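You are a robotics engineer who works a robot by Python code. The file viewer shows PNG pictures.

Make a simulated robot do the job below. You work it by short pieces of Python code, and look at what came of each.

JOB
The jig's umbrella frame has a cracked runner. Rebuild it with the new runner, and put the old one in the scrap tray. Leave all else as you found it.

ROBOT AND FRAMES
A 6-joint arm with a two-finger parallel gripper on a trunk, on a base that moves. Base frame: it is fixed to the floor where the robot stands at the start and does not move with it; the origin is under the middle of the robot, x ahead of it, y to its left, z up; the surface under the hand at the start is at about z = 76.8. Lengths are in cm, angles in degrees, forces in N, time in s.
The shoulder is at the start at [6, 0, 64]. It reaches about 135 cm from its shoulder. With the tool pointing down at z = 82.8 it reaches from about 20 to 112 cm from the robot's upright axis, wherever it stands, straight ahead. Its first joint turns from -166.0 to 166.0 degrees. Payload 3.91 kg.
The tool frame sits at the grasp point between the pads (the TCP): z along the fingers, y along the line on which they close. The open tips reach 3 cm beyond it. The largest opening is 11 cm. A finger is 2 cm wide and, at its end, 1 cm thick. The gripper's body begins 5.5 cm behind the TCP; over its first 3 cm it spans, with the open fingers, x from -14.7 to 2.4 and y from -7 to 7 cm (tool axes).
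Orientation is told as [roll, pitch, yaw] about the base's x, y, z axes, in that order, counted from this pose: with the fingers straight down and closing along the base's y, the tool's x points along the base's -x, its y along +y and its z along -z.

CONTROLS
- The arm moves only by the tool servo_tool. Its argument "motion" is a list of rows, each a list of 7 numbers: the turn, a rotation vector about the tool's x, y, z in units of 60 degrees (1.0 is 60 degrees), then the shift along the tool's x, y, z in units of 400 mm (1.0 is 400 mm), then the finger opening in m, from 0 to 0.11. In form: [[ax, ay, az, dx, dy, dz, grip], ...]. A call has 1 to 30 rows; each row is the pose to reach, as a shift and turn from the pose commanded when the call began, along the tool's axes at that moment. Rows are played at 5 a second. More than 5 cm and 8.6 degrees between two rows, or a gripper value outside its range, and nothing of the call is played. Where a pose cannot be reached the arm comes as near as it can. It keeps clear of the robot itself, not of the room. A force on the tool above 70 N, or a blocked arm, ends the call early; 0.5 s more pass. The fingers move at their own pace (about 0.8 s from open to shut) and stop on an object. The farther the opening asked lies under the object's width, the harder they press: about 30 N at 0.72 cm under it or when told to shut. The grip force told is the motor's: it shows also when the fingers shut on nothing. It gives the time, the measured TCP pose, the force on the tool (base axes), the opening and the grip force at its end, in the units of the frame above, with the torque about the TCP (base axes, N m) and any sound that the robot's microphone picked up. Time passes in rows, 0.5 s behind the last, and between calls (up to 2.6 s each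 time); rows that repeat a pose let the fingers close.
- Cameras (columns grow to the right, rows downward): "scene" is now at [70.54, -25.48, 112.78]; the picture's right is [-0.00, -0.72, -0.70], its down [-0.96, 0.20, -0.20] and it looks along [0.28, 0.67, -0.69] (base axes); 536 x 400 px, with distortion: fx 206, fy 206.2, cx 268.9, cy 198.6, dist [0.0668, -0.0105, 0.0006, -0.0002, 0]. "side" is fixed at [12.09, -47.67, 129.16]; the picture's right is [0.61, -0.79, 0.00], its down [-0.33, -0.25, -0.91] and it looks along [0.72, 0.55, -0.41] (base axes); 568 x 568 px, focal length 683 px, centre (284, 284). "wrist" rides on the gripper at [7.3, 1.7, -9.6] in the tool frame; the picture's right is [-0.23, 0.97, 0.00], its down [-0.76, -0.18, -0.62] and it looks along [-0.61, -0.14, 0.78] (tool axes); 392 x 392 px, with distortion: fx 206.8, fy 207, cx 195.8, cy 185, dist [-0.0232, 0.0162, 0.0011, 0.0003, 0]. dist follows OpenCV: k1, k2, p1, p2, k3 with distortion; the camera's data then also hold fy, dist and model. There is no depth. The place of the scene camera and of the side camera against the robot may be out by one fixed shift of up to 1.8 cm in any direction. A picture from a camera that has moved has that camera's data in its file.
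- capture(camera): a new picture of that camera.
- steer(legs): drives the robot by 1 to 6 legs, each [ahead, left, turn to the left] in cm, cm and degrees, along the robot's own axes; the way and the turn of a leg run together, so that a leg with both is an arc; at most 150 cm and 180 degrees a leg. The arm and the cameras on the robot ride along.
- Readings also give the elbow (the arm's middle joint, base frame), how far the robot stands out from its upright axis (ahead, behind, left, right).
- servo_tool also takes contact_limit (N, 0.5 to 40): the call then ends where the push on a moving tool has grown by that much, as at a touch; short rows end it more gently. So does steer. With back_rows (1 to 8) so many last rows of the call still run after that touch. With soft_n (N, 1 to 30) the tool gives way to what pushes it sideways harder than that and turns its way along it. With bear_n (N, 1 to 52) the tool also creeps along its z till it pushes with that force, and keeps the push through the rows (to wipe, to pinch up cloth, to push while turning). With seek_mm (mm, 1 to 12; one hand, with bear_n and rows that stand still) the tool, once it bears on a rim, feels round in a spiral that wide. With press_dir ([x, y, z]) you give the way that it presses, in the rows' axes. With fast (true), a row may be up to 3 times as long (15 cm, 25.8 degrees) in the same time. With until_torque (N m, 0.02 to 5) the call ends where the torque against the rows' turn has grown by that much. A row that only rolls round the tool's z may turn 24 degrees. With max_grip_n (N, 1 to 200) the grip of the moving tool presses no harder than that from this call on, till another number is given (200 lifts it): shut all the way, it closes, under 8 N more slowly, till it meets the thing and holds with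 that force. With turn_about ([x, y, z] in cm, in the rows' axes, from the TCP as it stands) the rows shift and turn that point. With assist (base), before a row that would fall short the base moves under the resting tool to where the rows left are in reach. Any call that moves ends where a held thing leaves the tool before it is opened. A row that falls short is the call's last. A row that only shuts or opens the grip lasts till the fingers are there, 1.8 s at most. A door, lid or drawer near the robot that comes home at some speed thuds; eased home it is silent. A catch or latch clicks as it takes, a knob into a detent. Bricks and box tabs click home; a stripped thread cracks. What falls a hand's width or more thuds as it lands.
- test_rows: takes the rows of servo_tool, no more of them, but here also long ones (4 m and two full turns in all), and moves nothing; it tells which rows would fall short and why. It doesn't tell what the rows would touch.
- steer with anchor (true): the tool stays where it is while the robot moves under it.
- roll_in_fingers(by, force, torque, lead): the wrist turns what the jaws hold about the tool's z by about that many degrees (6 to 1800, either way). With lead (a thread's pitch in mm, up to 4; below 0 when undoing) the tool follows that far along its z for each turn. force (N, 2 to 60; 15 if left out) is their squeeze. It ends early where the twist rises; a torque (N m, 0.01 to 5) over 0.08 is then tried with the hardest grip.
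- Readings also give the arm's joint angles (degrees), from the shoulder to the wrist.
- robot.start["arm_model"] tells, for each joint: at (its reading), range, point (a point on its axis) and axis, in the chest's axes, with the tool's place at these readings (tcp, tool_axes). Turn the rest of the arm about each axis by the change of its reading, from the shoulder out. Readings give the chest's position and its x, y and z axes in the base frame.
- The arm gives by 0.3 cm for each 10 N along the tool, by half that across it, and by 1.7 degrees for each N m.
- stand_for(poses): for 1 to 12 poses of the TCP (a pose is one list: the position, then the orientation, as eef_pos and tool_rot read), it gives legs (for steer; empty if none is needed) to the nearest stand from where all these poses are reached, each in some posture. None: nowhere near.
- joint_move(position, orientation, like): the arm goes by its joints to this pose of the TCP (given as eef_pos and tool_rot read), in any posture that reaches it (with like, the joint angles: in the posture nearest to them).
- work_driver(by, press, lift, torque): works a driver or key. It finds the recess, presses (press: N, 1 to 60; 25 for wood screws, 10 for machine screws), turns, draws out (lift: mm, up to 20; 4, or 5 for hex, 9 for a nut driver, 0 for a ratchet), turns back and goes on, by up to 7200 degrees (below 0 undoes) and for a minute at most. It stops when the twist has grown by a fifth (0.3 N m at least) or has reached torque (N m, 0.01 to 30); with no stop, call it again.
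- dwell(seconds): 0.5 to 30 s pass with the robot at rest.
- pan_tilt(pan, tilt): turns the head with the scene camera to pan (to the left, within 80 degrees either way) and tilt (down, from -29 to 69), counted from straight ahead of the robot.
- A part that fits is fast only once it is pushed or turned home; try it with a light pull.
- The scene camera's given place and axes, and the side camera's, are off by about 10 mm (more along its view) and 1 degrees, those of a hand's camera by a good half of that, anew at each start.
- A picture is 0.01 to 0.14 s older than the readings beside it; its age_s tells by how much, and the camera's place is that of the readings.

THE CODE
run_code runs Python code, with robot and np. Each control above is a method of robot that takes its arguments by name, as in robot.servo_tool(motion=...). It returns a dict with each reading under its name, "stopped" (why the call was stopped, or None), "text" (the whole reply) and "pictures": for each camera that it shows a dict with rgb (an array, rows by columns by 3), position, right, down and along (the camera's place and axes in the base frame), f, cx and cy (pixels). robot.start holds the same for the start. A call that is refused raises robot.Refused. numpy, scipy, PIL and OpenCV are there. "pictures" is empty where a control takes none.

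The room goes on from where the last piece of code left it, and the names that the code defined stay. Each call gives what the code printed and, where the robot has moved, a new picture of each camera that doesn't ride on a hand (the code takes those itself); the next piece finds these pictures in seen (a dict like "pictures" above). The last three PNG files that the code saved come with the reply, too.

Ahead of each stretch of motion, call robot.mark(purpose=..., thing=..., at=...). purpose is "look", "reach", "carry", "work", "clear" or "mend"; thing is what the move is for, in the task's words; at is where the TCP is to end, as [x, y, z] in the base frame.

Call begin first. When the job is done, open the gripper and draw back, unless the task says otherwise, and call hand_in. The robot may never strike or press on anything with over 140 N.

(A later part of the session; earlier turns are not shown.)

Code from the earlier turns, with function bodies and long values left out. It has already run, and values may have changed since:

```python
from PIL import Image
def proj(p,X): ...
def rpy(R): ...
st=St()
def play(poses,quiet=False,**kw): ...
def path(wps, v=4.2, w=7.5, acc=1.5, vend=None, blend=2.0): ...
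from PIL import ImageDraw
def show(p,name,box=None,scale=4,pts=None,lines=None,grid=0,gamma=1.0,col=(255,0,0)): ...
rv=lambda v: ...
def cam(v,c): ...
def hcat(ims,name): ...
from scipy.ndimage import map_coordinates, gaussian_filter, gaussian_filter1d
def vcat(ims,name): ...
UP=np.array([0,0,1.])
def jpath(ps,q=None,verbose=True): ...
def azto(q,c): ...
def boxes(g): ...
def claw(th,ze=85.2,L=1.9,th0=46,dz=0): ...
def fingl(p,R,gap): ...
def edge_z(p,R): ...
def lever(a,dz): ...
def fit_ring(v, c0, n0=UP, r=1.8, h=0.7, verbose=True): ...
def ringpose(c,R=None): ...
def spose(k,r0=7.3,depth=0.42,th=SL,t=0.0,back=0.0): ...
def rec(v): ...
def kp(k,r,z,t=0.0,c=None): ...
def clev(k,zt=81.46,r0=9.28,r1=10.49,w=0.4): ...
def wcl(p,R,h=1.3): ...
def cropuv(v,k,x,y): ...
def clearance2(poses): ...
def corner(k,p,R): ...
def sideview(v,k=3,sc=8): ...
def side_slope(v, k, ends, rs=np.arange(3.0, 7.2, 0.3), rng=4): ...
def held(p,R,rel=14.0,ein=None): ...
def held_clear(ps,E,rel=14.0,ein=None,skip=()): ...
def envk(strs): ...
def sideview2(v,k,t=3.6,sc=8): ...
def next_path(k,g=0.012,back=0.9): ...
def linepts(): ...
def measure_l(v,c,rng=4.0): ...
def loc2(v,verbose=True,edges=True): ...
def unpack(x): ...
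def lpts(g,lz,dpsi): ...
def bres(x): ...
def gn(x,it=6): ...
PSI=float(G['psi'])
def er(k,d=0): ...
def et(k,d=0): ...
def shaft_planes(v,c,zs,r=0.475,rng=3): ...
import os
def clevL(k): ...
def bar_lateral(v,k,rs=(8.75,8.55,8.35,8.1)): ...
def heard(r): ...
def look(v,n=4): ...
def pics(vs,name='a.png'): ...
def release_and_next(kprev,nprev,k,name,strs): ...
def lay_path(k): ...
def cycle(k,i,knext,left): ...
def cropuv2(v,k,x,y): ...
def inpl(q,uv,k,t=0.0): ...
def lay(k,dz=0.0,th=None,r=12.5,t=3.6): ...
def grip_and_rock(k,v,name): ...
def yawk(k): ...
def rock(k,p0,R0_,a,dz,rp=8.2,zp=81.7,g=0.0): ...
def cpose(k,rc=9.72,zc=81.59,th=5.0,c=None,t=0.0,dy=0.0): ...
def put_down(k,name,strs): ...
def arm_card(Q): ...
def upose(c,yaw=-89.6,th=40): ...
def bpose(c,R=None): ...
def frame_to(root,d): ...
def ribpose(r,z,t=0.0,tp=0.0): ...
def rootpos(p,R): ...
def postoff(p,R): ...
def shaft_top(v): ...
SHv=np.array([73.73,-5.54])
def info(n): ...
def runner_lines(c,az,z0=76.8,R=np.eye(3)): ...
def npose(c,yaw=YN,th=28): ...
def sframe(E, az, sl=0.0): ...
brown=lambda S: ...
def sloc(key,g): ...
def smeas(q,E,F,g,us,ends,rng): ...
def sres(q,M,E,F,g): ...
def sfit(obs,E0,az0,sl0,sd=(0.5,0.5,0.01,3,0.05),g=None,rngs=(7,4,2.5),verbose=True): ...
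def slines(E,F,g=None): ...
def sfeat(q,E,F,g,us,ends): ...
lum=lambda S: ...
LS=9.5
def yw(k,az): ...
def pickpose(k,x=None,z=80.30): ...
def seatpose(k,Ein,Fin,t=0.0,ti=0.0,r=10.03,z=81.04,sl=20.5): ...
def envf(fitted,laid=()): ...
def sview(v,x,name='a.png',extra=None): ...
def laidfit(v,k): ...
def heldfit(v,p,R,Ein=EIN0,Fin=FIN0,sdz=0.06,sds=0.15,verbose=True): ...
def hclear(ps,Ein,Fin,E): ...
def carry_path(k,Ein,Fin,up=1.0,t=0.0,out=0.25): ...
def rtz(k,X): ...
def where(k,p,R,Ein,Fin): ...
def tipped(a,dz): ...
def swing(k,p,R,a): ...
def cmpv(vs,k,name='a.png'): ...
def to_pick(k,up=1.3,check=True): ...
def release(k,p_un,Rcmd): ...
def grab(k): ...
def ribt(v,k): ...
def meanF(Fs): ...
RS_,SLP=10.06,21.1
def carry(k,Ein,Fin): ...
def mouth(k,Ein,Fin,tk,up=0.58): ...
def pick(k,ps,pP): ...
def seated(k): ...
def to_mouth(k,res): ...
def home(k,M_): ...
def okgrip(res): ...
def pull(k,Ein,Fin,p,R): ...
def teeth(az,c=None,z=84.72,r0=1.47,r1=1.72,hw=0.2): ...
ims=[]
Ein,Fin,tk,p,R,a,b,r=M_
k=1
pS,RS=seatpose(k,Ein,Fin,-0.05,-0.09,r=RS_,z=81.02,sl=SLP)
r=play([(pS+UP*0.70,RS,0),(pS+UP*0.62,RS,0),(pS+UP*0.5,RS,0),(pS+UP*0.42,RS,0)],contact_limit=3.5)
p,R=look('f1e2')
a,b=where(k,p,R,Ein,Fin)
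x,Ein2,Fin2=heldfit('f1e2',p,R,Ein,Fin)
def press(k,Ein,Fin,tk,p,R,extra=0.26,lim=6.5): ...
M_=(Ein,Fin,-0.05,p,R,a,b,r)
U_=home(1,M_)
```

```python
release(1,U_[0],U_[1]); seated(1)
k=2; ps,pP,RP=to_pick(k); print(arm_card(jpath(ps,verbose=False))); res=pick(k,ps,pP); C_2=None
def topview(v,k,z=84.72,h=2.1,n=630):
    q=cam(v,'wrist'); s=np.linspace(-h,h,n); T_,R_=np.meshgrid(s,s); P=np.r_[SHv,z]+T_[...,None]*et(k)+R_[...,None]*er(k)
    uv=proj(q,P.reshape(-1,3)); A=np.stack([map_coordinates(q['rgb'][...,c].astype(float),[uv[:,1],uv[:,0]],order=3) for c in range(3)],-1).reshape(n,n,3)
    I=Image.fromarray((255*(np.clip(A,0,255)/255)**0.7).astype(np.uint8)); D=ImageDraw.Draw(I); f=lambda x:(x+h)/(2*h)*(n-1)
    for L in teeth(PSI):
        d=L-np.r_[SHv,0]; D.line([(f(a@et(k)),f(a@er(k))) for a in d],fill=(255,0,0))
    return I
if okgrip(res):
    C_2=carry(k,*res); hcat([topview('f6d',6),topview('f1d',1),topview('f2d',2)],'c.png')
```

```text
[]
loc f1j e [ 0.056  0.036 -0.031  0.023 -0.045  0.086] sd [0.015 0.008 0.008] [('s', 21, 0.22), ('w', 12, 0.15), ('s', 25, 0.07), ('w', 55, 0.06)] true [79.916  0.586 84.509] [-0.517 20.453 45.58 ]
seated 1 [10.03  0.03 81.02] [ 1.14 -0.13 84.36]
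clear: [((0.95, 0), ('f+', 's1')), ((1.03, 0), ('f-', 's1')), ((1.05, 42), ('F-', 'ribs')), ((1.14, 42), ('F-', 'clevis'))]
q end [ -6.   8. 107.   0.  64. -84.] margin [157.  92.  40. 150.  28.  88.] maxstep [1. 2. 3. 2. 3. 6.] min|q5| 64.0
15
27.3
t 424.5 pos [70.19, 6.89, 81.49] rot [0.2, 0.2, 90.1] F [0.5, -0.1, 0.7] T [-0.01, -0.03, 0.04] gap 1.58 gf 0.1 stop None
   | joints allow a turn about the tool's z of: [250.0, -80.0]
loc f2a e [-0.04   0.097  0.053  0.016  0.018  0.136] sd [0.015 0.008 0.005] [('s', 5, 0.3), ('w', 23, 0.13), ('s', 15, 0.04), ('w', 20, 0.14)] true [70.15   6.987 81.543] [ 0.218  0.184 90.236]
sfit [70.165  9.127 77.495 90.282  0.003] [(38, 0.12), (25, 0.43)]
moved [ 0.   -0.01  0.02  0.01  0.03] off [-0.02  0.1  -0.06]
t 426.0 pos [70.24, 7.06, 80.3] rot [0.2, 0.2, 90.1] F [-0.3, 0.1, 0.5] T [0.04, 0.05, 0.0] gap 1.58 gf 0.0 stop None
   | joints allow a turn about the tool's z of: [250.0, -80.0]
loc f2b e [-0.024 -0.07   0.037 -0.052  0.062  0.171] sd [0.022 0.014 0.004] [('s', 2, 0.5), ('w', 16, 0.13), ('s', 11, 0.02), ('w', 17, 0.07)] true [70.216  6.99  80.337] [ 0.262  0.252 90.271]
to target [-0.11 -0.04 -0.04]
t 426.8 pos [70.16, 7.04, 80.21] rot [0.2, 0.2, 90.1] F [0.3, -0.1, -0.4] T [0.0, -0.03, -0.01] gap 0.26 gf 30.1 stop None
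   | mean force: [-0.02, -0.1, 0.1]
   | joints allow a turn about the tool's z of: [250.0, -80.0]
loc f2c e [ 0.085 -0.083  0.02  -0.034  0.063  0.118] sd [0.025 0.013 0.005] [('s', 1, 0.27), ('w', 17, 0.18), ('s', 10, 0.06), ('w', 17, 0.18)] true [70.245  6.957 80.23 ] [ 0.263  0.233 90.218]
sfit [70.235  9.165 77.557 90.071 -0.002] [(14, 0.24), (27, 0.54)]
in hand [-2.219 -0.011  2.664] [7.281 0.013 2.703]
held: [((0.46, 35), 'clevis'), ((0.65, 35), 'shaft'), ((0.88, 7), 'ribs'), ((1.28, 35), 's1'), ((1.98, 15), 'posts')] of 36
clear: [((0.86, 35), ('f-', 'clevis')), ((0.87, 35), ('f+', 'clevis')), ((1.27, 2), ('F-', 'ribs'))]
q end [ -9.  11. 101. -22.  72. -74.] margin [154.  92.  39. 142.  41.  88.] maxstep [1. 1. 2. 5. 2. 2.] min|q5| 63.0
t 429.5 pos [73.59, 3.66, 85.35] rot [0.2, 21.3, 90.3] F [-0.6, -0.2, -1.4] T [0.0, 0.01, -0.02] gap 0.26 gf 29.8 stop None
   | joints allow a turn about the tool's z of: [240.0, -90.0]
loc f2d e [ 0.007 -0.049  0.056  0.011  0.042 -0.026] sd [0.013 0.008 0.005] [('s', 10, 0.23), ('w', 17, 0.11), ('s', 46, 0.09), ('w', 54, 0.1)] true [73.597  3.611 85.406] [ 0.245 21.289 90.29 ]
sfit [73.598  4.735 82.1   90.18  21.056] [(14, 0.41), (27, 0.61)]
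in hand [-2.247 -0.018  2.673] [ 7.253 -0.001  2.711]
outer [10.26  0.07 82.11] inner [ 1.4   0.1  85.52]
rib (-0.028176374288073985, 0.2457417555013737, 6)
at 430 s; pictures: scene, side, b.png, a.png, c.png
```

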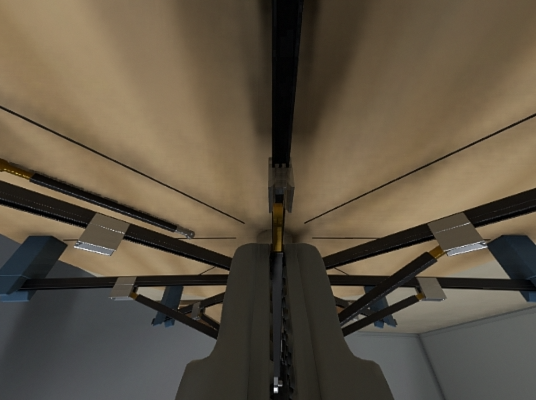

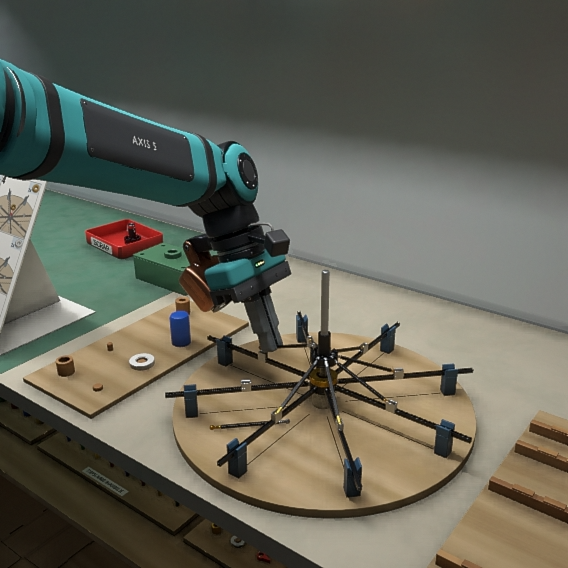

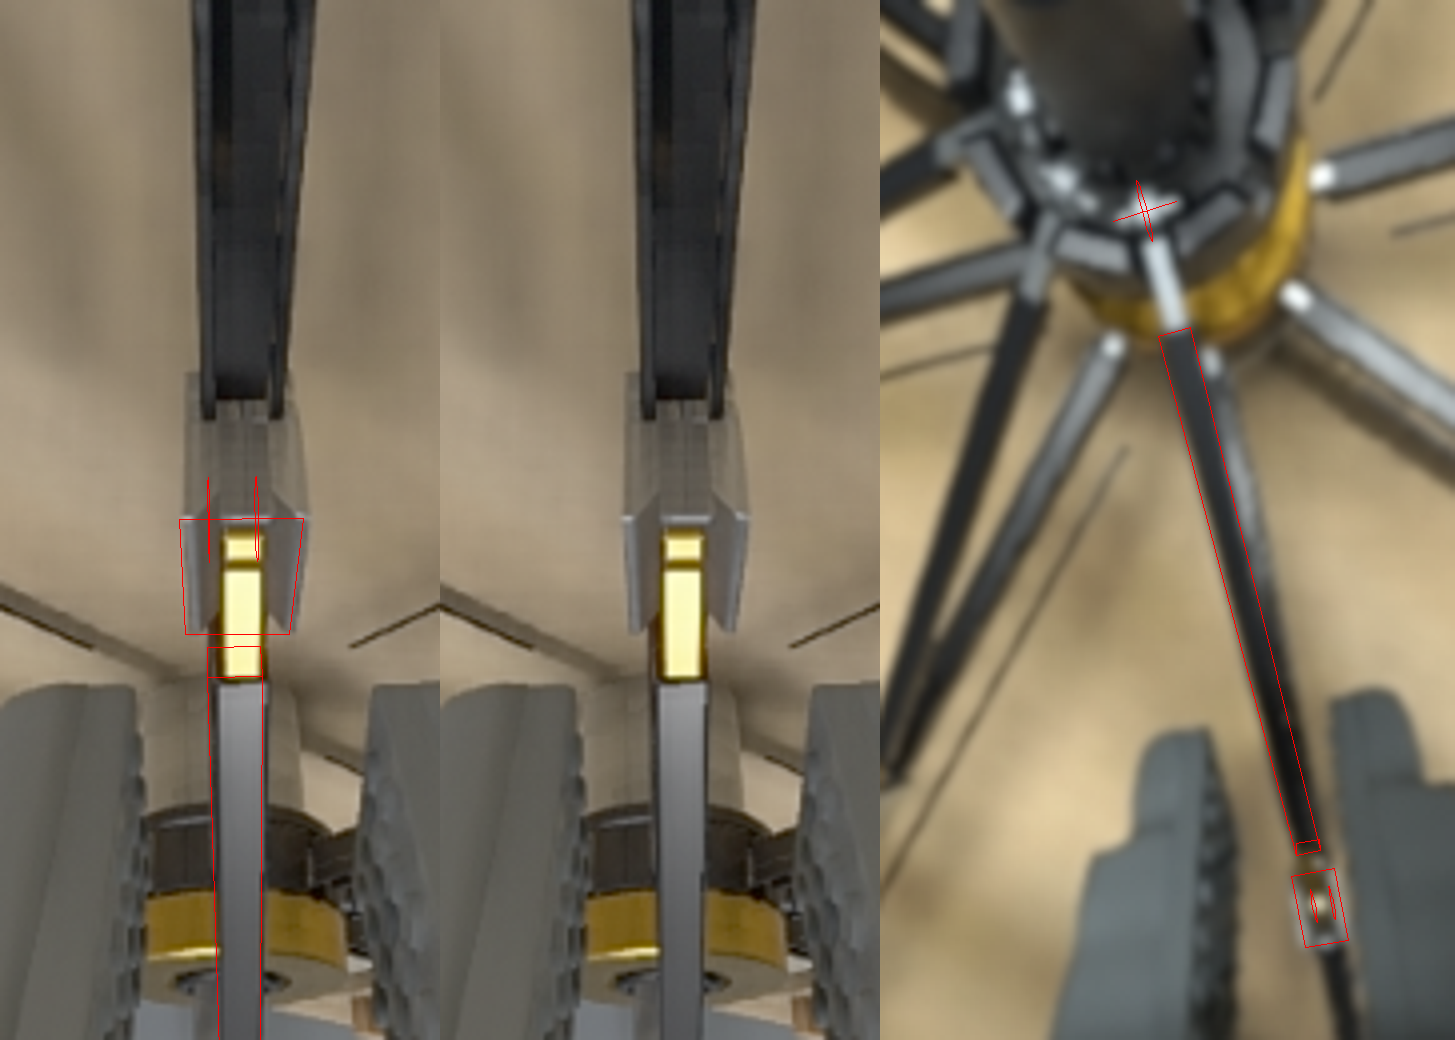

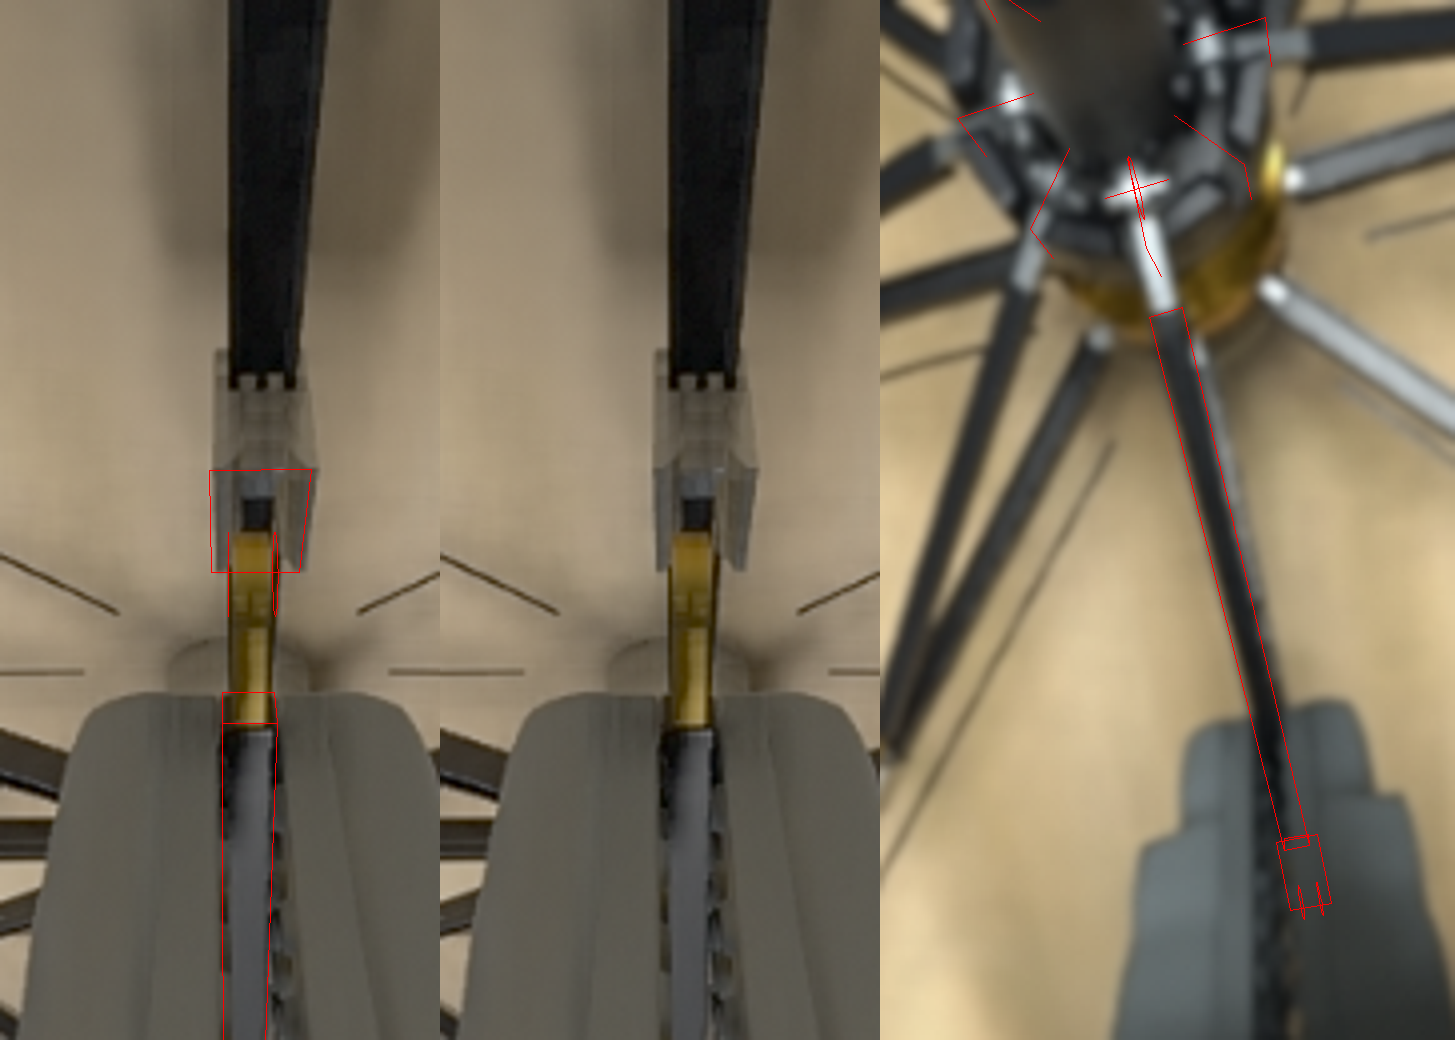

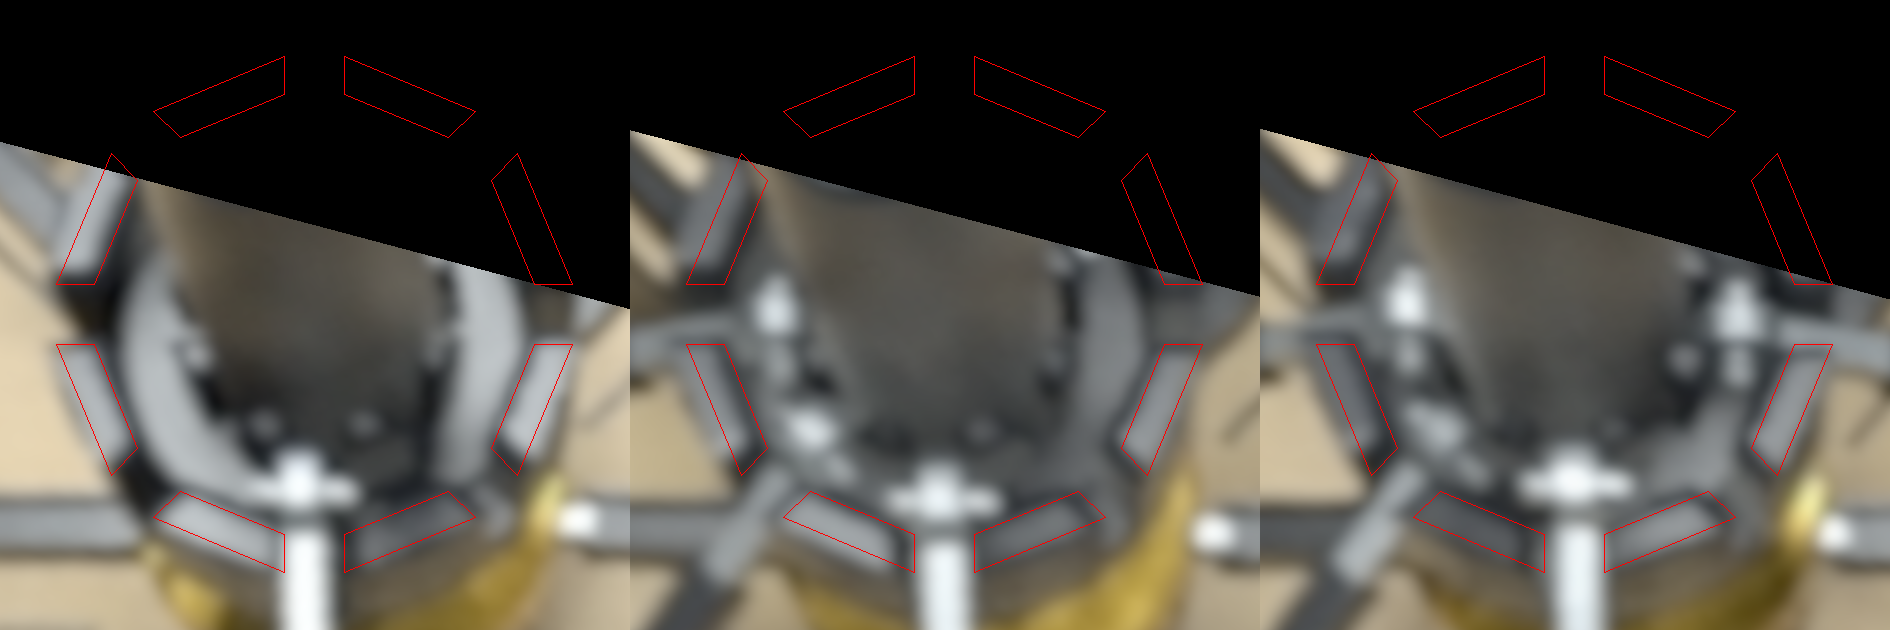

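```python
def mouth(k,Ein,Fin,tk,ti=-0.01,up=0.58):
    pS,RS=seatpose(k,Ein,Fin,tk,ti,r=RS_+0.01,z=81.02,sl=SLP)
    ps=path([(pS+UP*(up+0.3)+(st.p-pS)*[.1,.1,0],RS,0),(pS+UP*up,RS,0)],v=0.2,acc=0.3,vend=0.08,blend=0.1)
    r=play(ps,contact_limit=2.5); v='f%de'%k
    p,R=look(v); x,Ein2,Fin2=heldfit(v,p,R,Ein,Fin); print('in hand',Ein2,Ein2+Fin2[:,0]*LS); a,b=where(k,p,R,Ein,Fin); t=ribt(v,k); print('rib',t)
    hcat([show(cam(v,'scene'),None,box=(245,150,310,280),scale=6,gamma=0.6,lines=clevL(k)[:1]),show(cam(v,'wrist'),None,box=(135,0,215,75),scale=10,gamma=0.7)],'a.png')
    return a,b,t[0],p,R,r
Ein,Fin,tk=C_2
a,b,tk2,p,R,r=mouth(2,Ein,Fin,-0.035,-0.055); M_=(Ein,Fin,-0.035,p,R,a,b,r)
```

```text
t 430.9 pos [73.85, 3.56, 84.8] rot [0.2, 21.3, 90.8] F [0.1, 0.0, -0.1] T [-0.03, 0.02, -0.06] gap 0.26 gf 29.8 stop None
   | joints allow a turn about the tool's z of: [240.0, -90.0]
loc f2e e [-0.07  -0.117  0.101 -0.029  0.067 -0.035] sd [0.013 0.009 0.005] [('s', 7, 0.15), ('w', 14, 0.23), ('s', 45, 0.04), ('w', 56, 0.07)] true [73.78   3.443 84.901] [ 0.272 21.328 90.791]
sfit [73.804  4.552 81.597 90.396 21.063] [(11, 0.16), (27, 0.54)]
in hand [-2.235 -0.052  2.675] [7.265 0.009 2.719]
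outer [10.09 -0.1  81.6 ] inner [ 1.23 -0.15 85.02]
rib (-0.02767429702756088, 0.24615179219919342, 6)
at 431 s; pictures: scene, side, a.png
```

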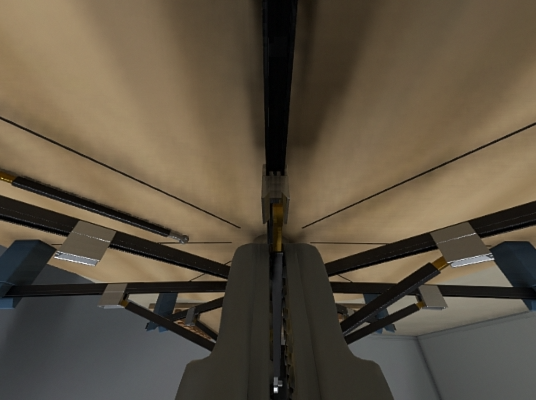

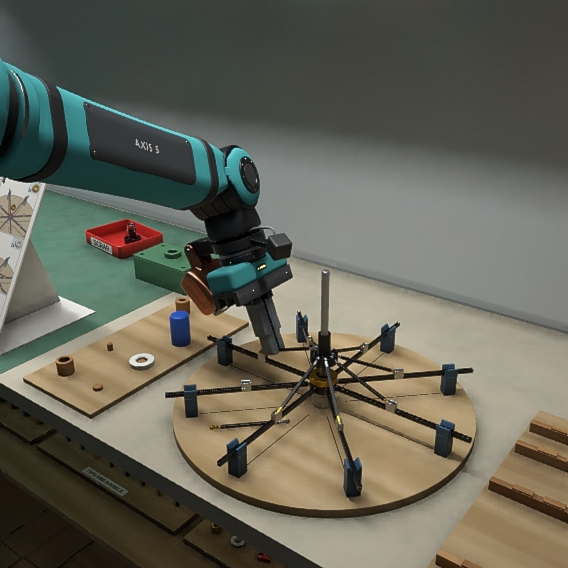

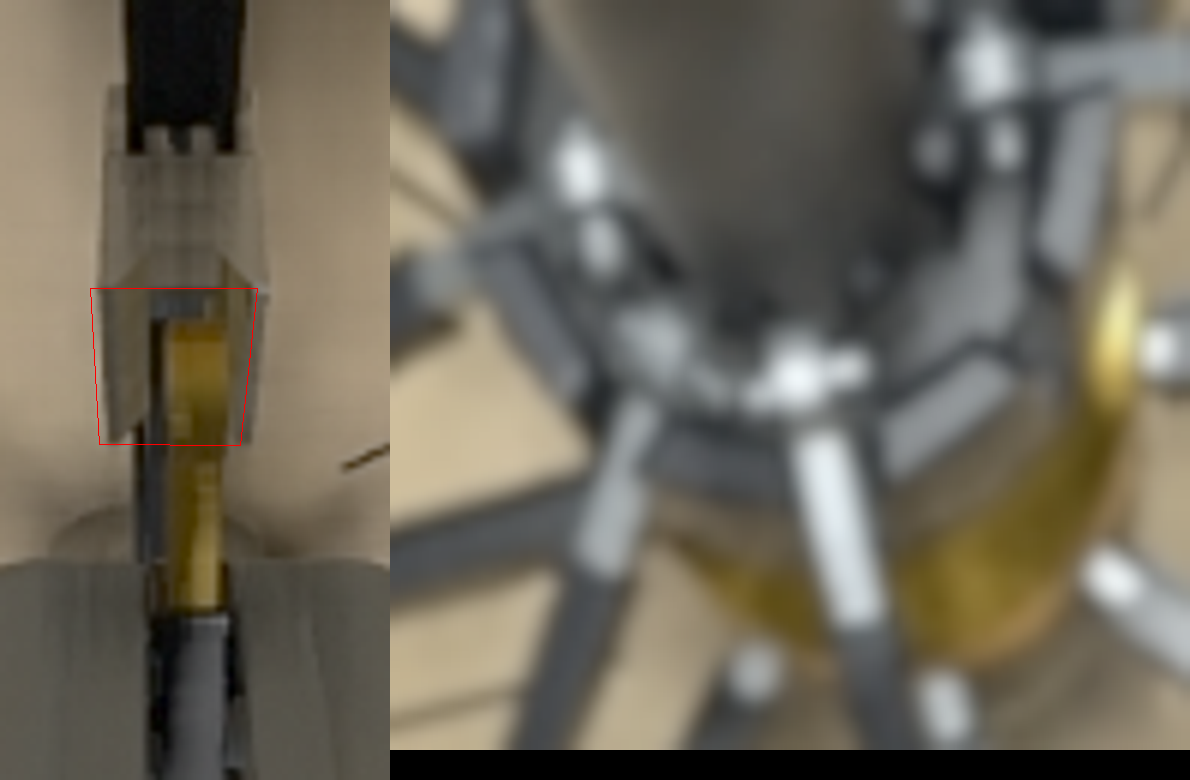

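```python
M_=(Ein,Fin,-0.015,p,R,a,b,r); U_=home(2,M_)
```

```text
t 432.6 pos [73.72, 3.46, 84.25] rot [0.1, 21.6, 90.7] F [1.1, -0.1, 4.7] T [-0.11, 0.01, 0.0] gap 0.26 gf 30.1 stop None
   | joints allow a turn about the tool's z of: [240.0, -100.0]
   | heard: snap
loc f2f e [-0.023 -0.075  0.032  0.044  0.123  0.045] sd [0.013 0.008 0.004] [('s', 6, 0.33), ('w', 12, 0.11), ('s', 49, 0.05), ('w', 55, 0.08)] true [73.697  3.385 84.282] [ 0.231 21.555 90.794]
sfit [73.733  4.482 80.975 90.417 21.293] [(12, 0.87), (27, 0.41)]
in hand [-2.235 -0.062  2.673] [ 7.265 -0.004  2.716]
outer [10.02 -0.02 80.98] inner [ 1.17 -0.07 84.43]
cmd-true [-0.049  0.018 -0.225] ['heard: snap']
t 433.7 pos [73.67, 3.3, 84.44] rot [0.4, 20.1, 90.9] F [-2.9, -0.7, 0.9] T [-0.12, 0.09, -0.02] gap 0.26 gf 30.2 stop None
   | joints allow a turn about the tool's z of: [240.0, -90.0]
[]
loc f2i e [ 0.073  0.01  -0.006 -0.273 -0.001 -0.069] sd [0.013 0.007 0.004] [('s', 5, 0.34), ('w', 12, 0.15), ('s', 47, 0.07), ('w', 56, 0.09)] true [73.743  3.31  84.434] [ 0.403 20.373 90.832]
outer [10.01 -0.05 81.16] inner [ 1.1  -0.11 84.43]
at 434 s; pictures: scene, side, a.png
```

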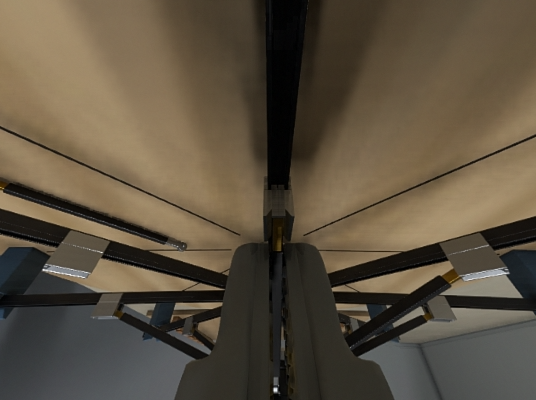

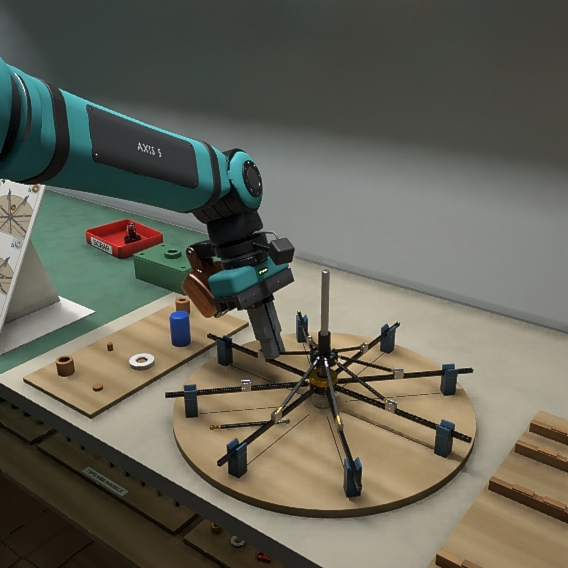

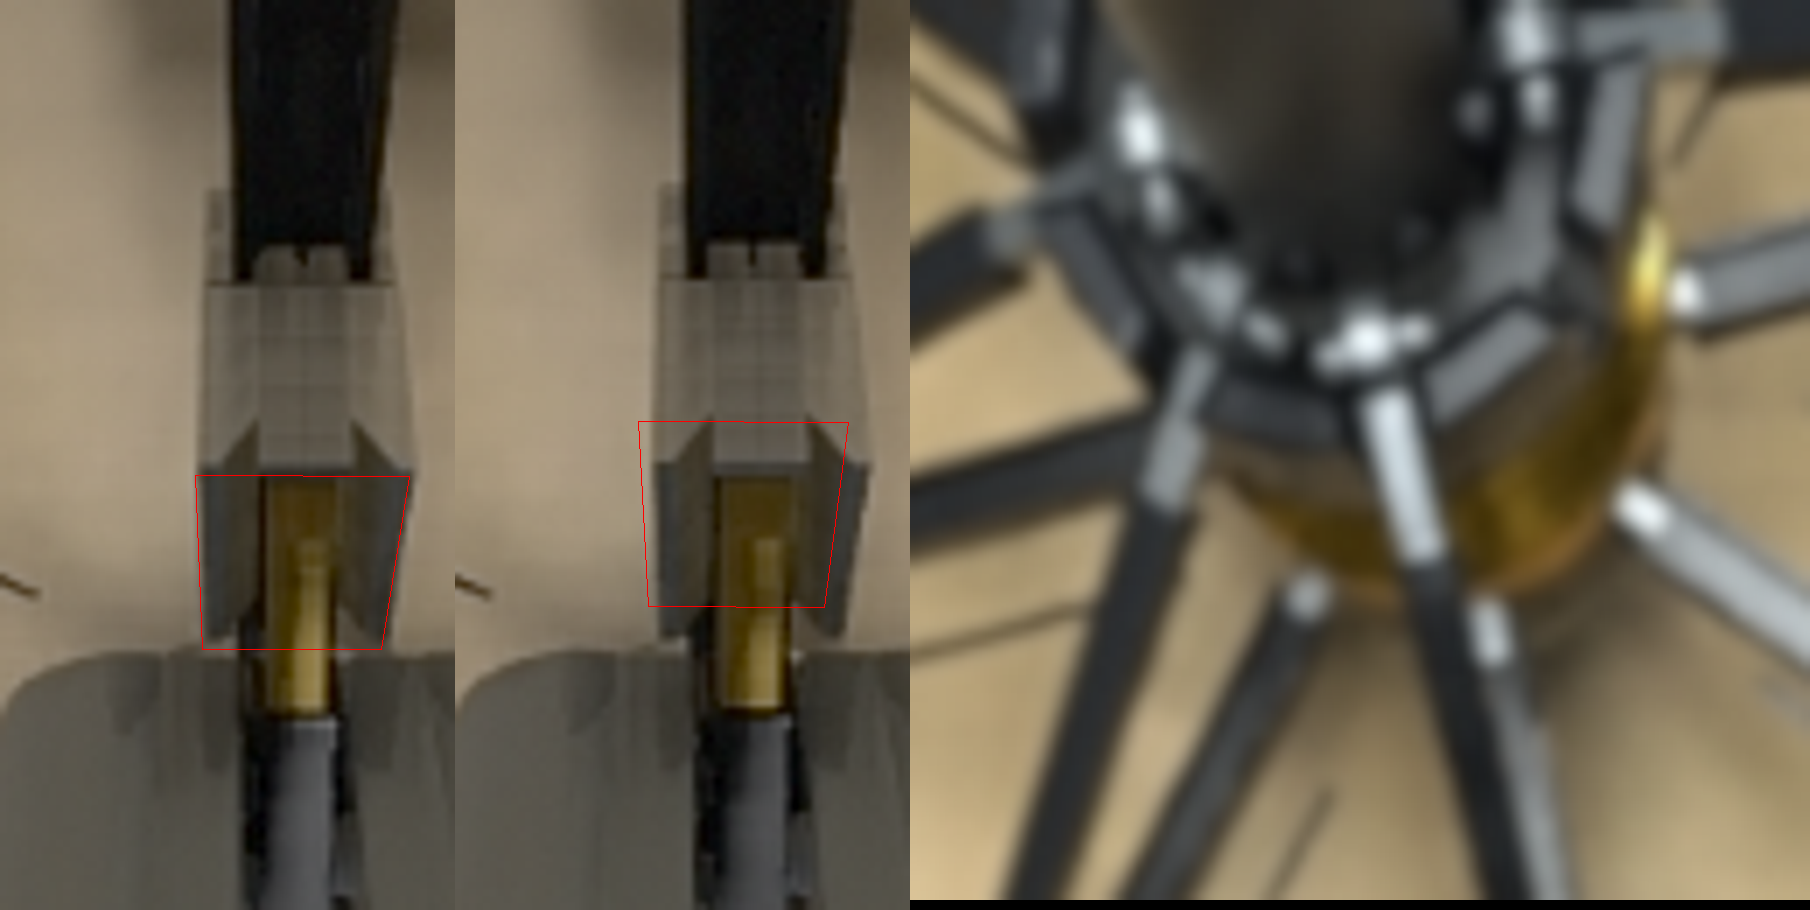

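```python
release(2,U_[0]+UP*0.03,U_[1]); seated(2)
k=3; ps,pP,RP=to_pick(k); print(arm_card(jpath(ps,verbose=False))); res=pick(k,ps,pP); C_3=None
if okgrip(res):
    C_3=carry(k,*res); hcat([topview('f6d',6),topview('f2d',2),topview('f3d',3)],'c.png')
```

```text
[]
loc f2j e [-0.056  0.046 -0.018  0.038  0.015  0.055] sd [0.013 0.006 0.004] [('s', 9, 0.2), ('w', 12, 0.06), ('s', 42, 0.07), ('w', 57, 0.08)] true [73.724  3.396 84.322] [ 0.115 20.962 90.76 ]
seated 2 [10.04 -0.04 81.01] [ 1.15 -0.16 84.34]
clear: [((0.9, 0), ('f-', 's2')), ((0.93, 0), ('f+', 's2')), ((0.93, 0), ('f-', 'clevis')), ((0.97, 0), ('f+', 'clevis'))]
q end [  -0.    1.  116.    0.   63. -135.] margin [155.  84.  31. 142.  43.  37.] maxstep [2. 2. 2. 3. 2. 9.] min|q5| 63.0
15
24.7
t 438.9 pos [62.38, 0.6, 81.58] rot [-0.1, -0.3, 135.0] F [0.0, 0.0, -0.9] T [-0.03, 0.0, 0.02] gap 1.59 gf 0.0 stop None
   | joints allow a turn about the tool's z of: [300.0, -30.0]
loc f3a e [ 0.052 -0.009 -0.017  0.063  0.054 -0.046] sd [0.007 0.007 0.004] [('s', 5, 0.43), ('w', 34, 0.14), ('s', 20, 0.05), ('w', 12, 0.06)] true [62.432  0.591 81.563] [ -0.107  -0.383 134.954]
sfit [ 60.825   2.194  77.478 134.851   0.   ] [(38, 0.13), (24, 0.32)]
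moved [ 0.01  0.02  0.   -0.2   0.03] off [ 0.02  0.   -0.04]
t 440.3 pos [62.45, 0.71, 80.44] rot [-0.1, -0.3, 135.0] F [0.2, 0.3, 0.2] T [0.01, 0.03, -0.01] gap 1.59 gf 0.2 stop None
   | joints allow a turn about the tool's z of: [300.0, -30.0]
loc f3b e [-0.049 -0.042 -0.     0.029  0.031  0.015] sd [0.009 0.007 0.004] [('s', 2, 0.49), ('w', 25, 0.19), ('s', 12, 0.06), ('w', 13, 0.09)] true [62.401  0.668 80.44 ] [ -0.099  -0.342 135.015]
to target [-0.06 -0.04 -0.14]
t 440.9 pos [62.29, 0.64, 80.35] rot [-0.1, -0.4, 135.0] F [0.1, 0.0, 0.2] T [0.01, 0.0, 0.02] gap 0.31 gf 29.6 stop None
   | mean force: [-0.09, 0.06, -0.15]
   | joints allow a turn about the tool's z of: [300.0, -30.0]
loc f3c e [ 0.02   0.028  0.029 -0.016 -0.004 -0.001] sd [0.009 0.006 0.004] [('s', 3, 0.48), ('w', 26, 0.19), ('s', 15, 0.08), ('w', 17, 0.06)] true [62.31   0.668 80.379] [ -0.092  -0.385 134.999]
sfit [ 60.795   2.181  77.531 135.166   0.007] [(13, 0.31), (25, 0.16)]
in hand [-2.122  0.005  2.862] [ 7.378 -0.023  2.797]
held: [((0.46, 35), 'clevis'), ((0.68, 35), 'shaft'), ((0.69, 7), 'ribs'), ((0.81, 15), 's4'), ((1.28, 35), 's2')] of 36
clear: [((0.95, 35), ('f+', 'clevis')), ((0.95, 35), ('f-', 'clevis')), ((1.49, 2), ('F-', 'ribs'))]
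q end [  -6.   -0.  115.  -20.   54. -119.] margin [157.  82.  30. 144.  52.  37.] maxstep [1. 1. 1. 4. 2. 3.] min|q5| 54.0
t 443.7 pos [67.17, 1.06, 85.49] rot [-0.1, 21.0, 134.8] F [-0.1, -0.3, -0.2] T [-0.01, -0.03, 0.02] gap 0.31 gf 29.9 stop None
   | joints allow a turn about the tool's z of: [290.0, -50.0]
loc f3d e [ 0.011 -0.035 -0.002 -0.004  0.006  0.067] sd [0.016 0.009 0.006] [('s', 28, 0.11), ('w', 30, 0.08), ('s', 30, 0.05), ('w', 33, 0.08)] true [67.181  1.025 85.488] [ -0.092  20.998 134.87 ]
sfit [ 66.506   1.724  82.07  134.728  21.384] [(13, 0.46), (26, 0.3)]
in hand [-2.132 -0.011  2.843] [7.368 0.011 2.779]
outer [10.24 -0.09 82.06] inner [ 1.39 -0.01 85.53]
rib (-0.02040512666984123, 0.2461491797172704, 6)
at 444 s; pictures: scene, side, b.png, a.png, c.png
```

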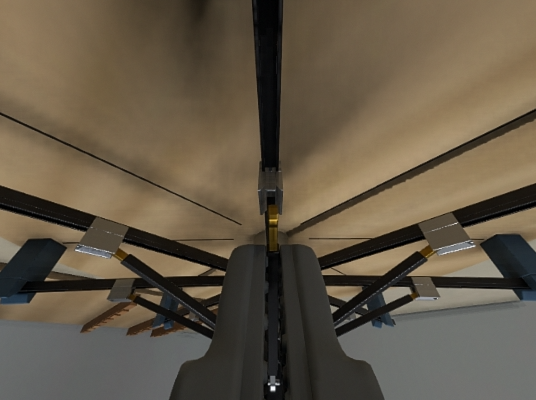

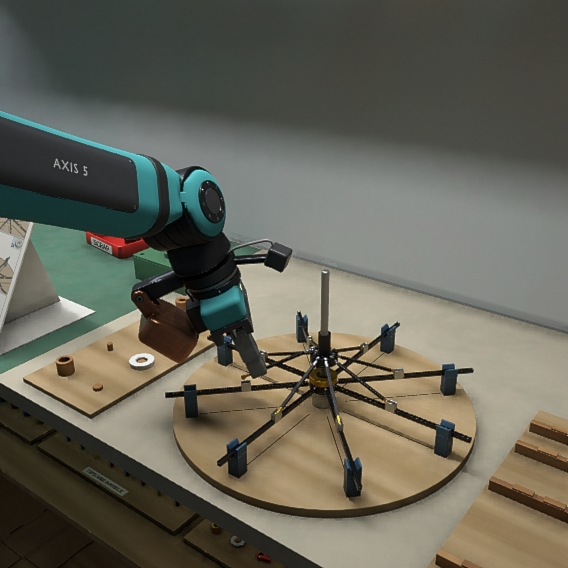

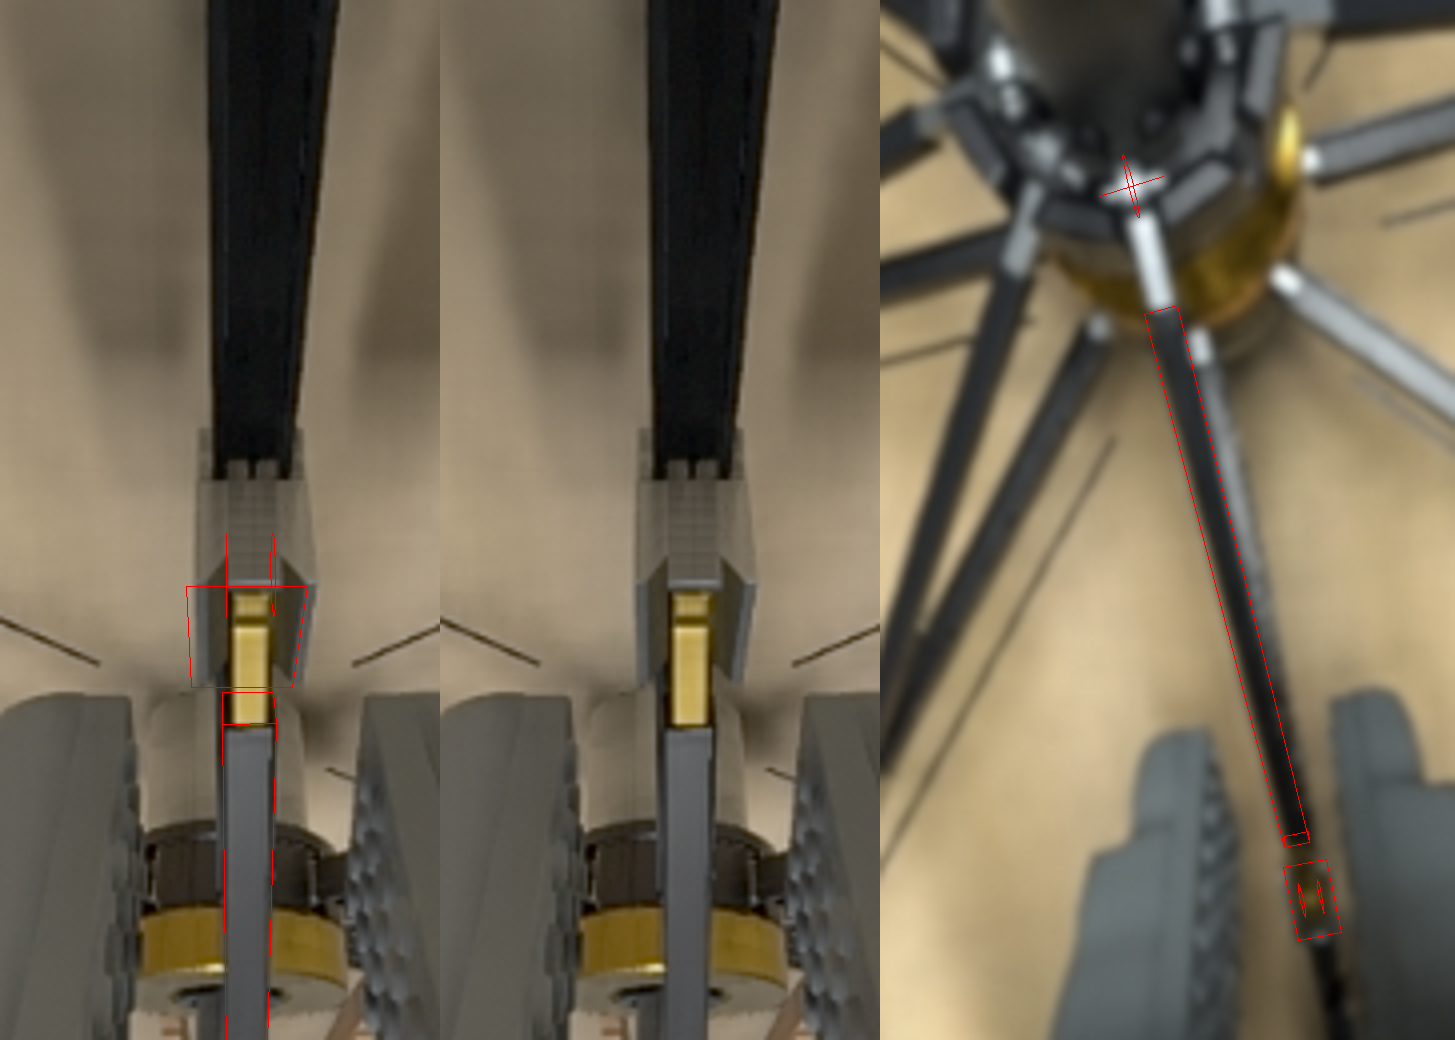

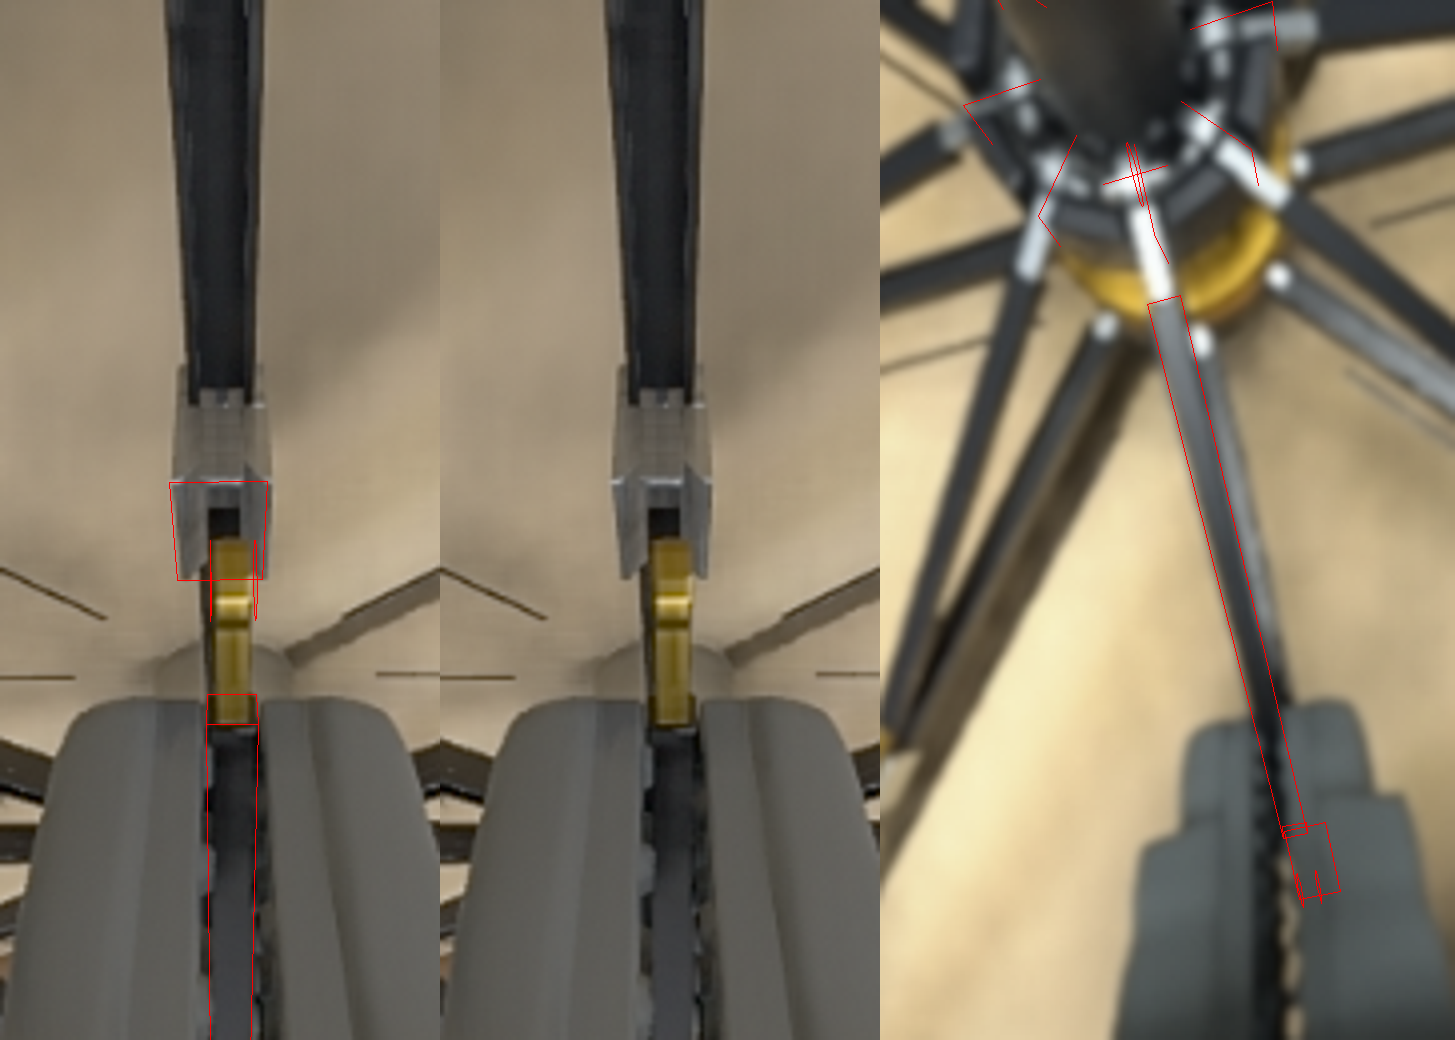

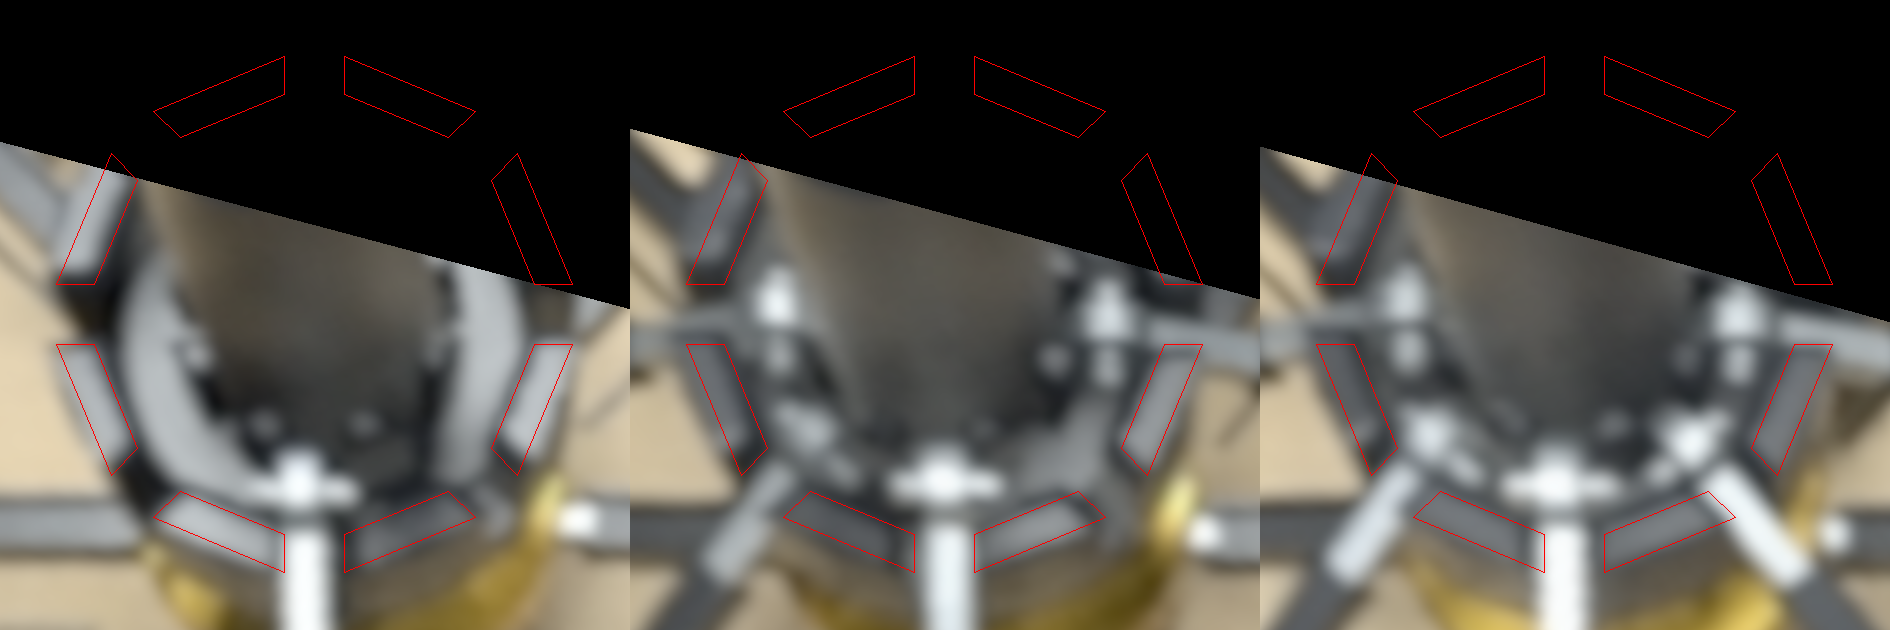

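```python
Ein,Fin,tk=C_3
a,b,tk2,p,R,r=mouth(3,Ein,Fin,-0.03,-0.06); M_=(Ein,Fin,-0.025,p,R,a,b,r)
```

```text
t 445.3 pos [67.26, 0.82, 85.07] rot [0.0, 20.4, 135.6] F [0.5, 0.3, 0.0] T [-0.03, -0.01, 0.02] gap 0.31 gf 30.1 stop None
   | joints allow a turn about the tool's z of: [290.0, -50.0]
loc f3e e [-0.007 -0.021 -0.009 -0.066 -0.07  -0.098] sd [0.015 0.009 0.006] [('s', 26, 0.1), ('w', 29, 0.08), ('s', 31, 0.06), ('w', 33, 0.08)] true [67.253  0.799 85.061] [ -0.002  20.496 135.501]
sfit [ 66.551   1.523  81.644 135.28   20.893] [(14, 0.27), (25, 0.34)]
in hand [-2.141 -0.024  2.847] [7.359 0.01  2.781]
outer [10.06  0.04 81.64] inner [ 1.18  0.02 85.03]
rib (-0.0207990215123609, 0.24877091401910878, 6)
at 445 s; pictures: scene, side, a.png
```

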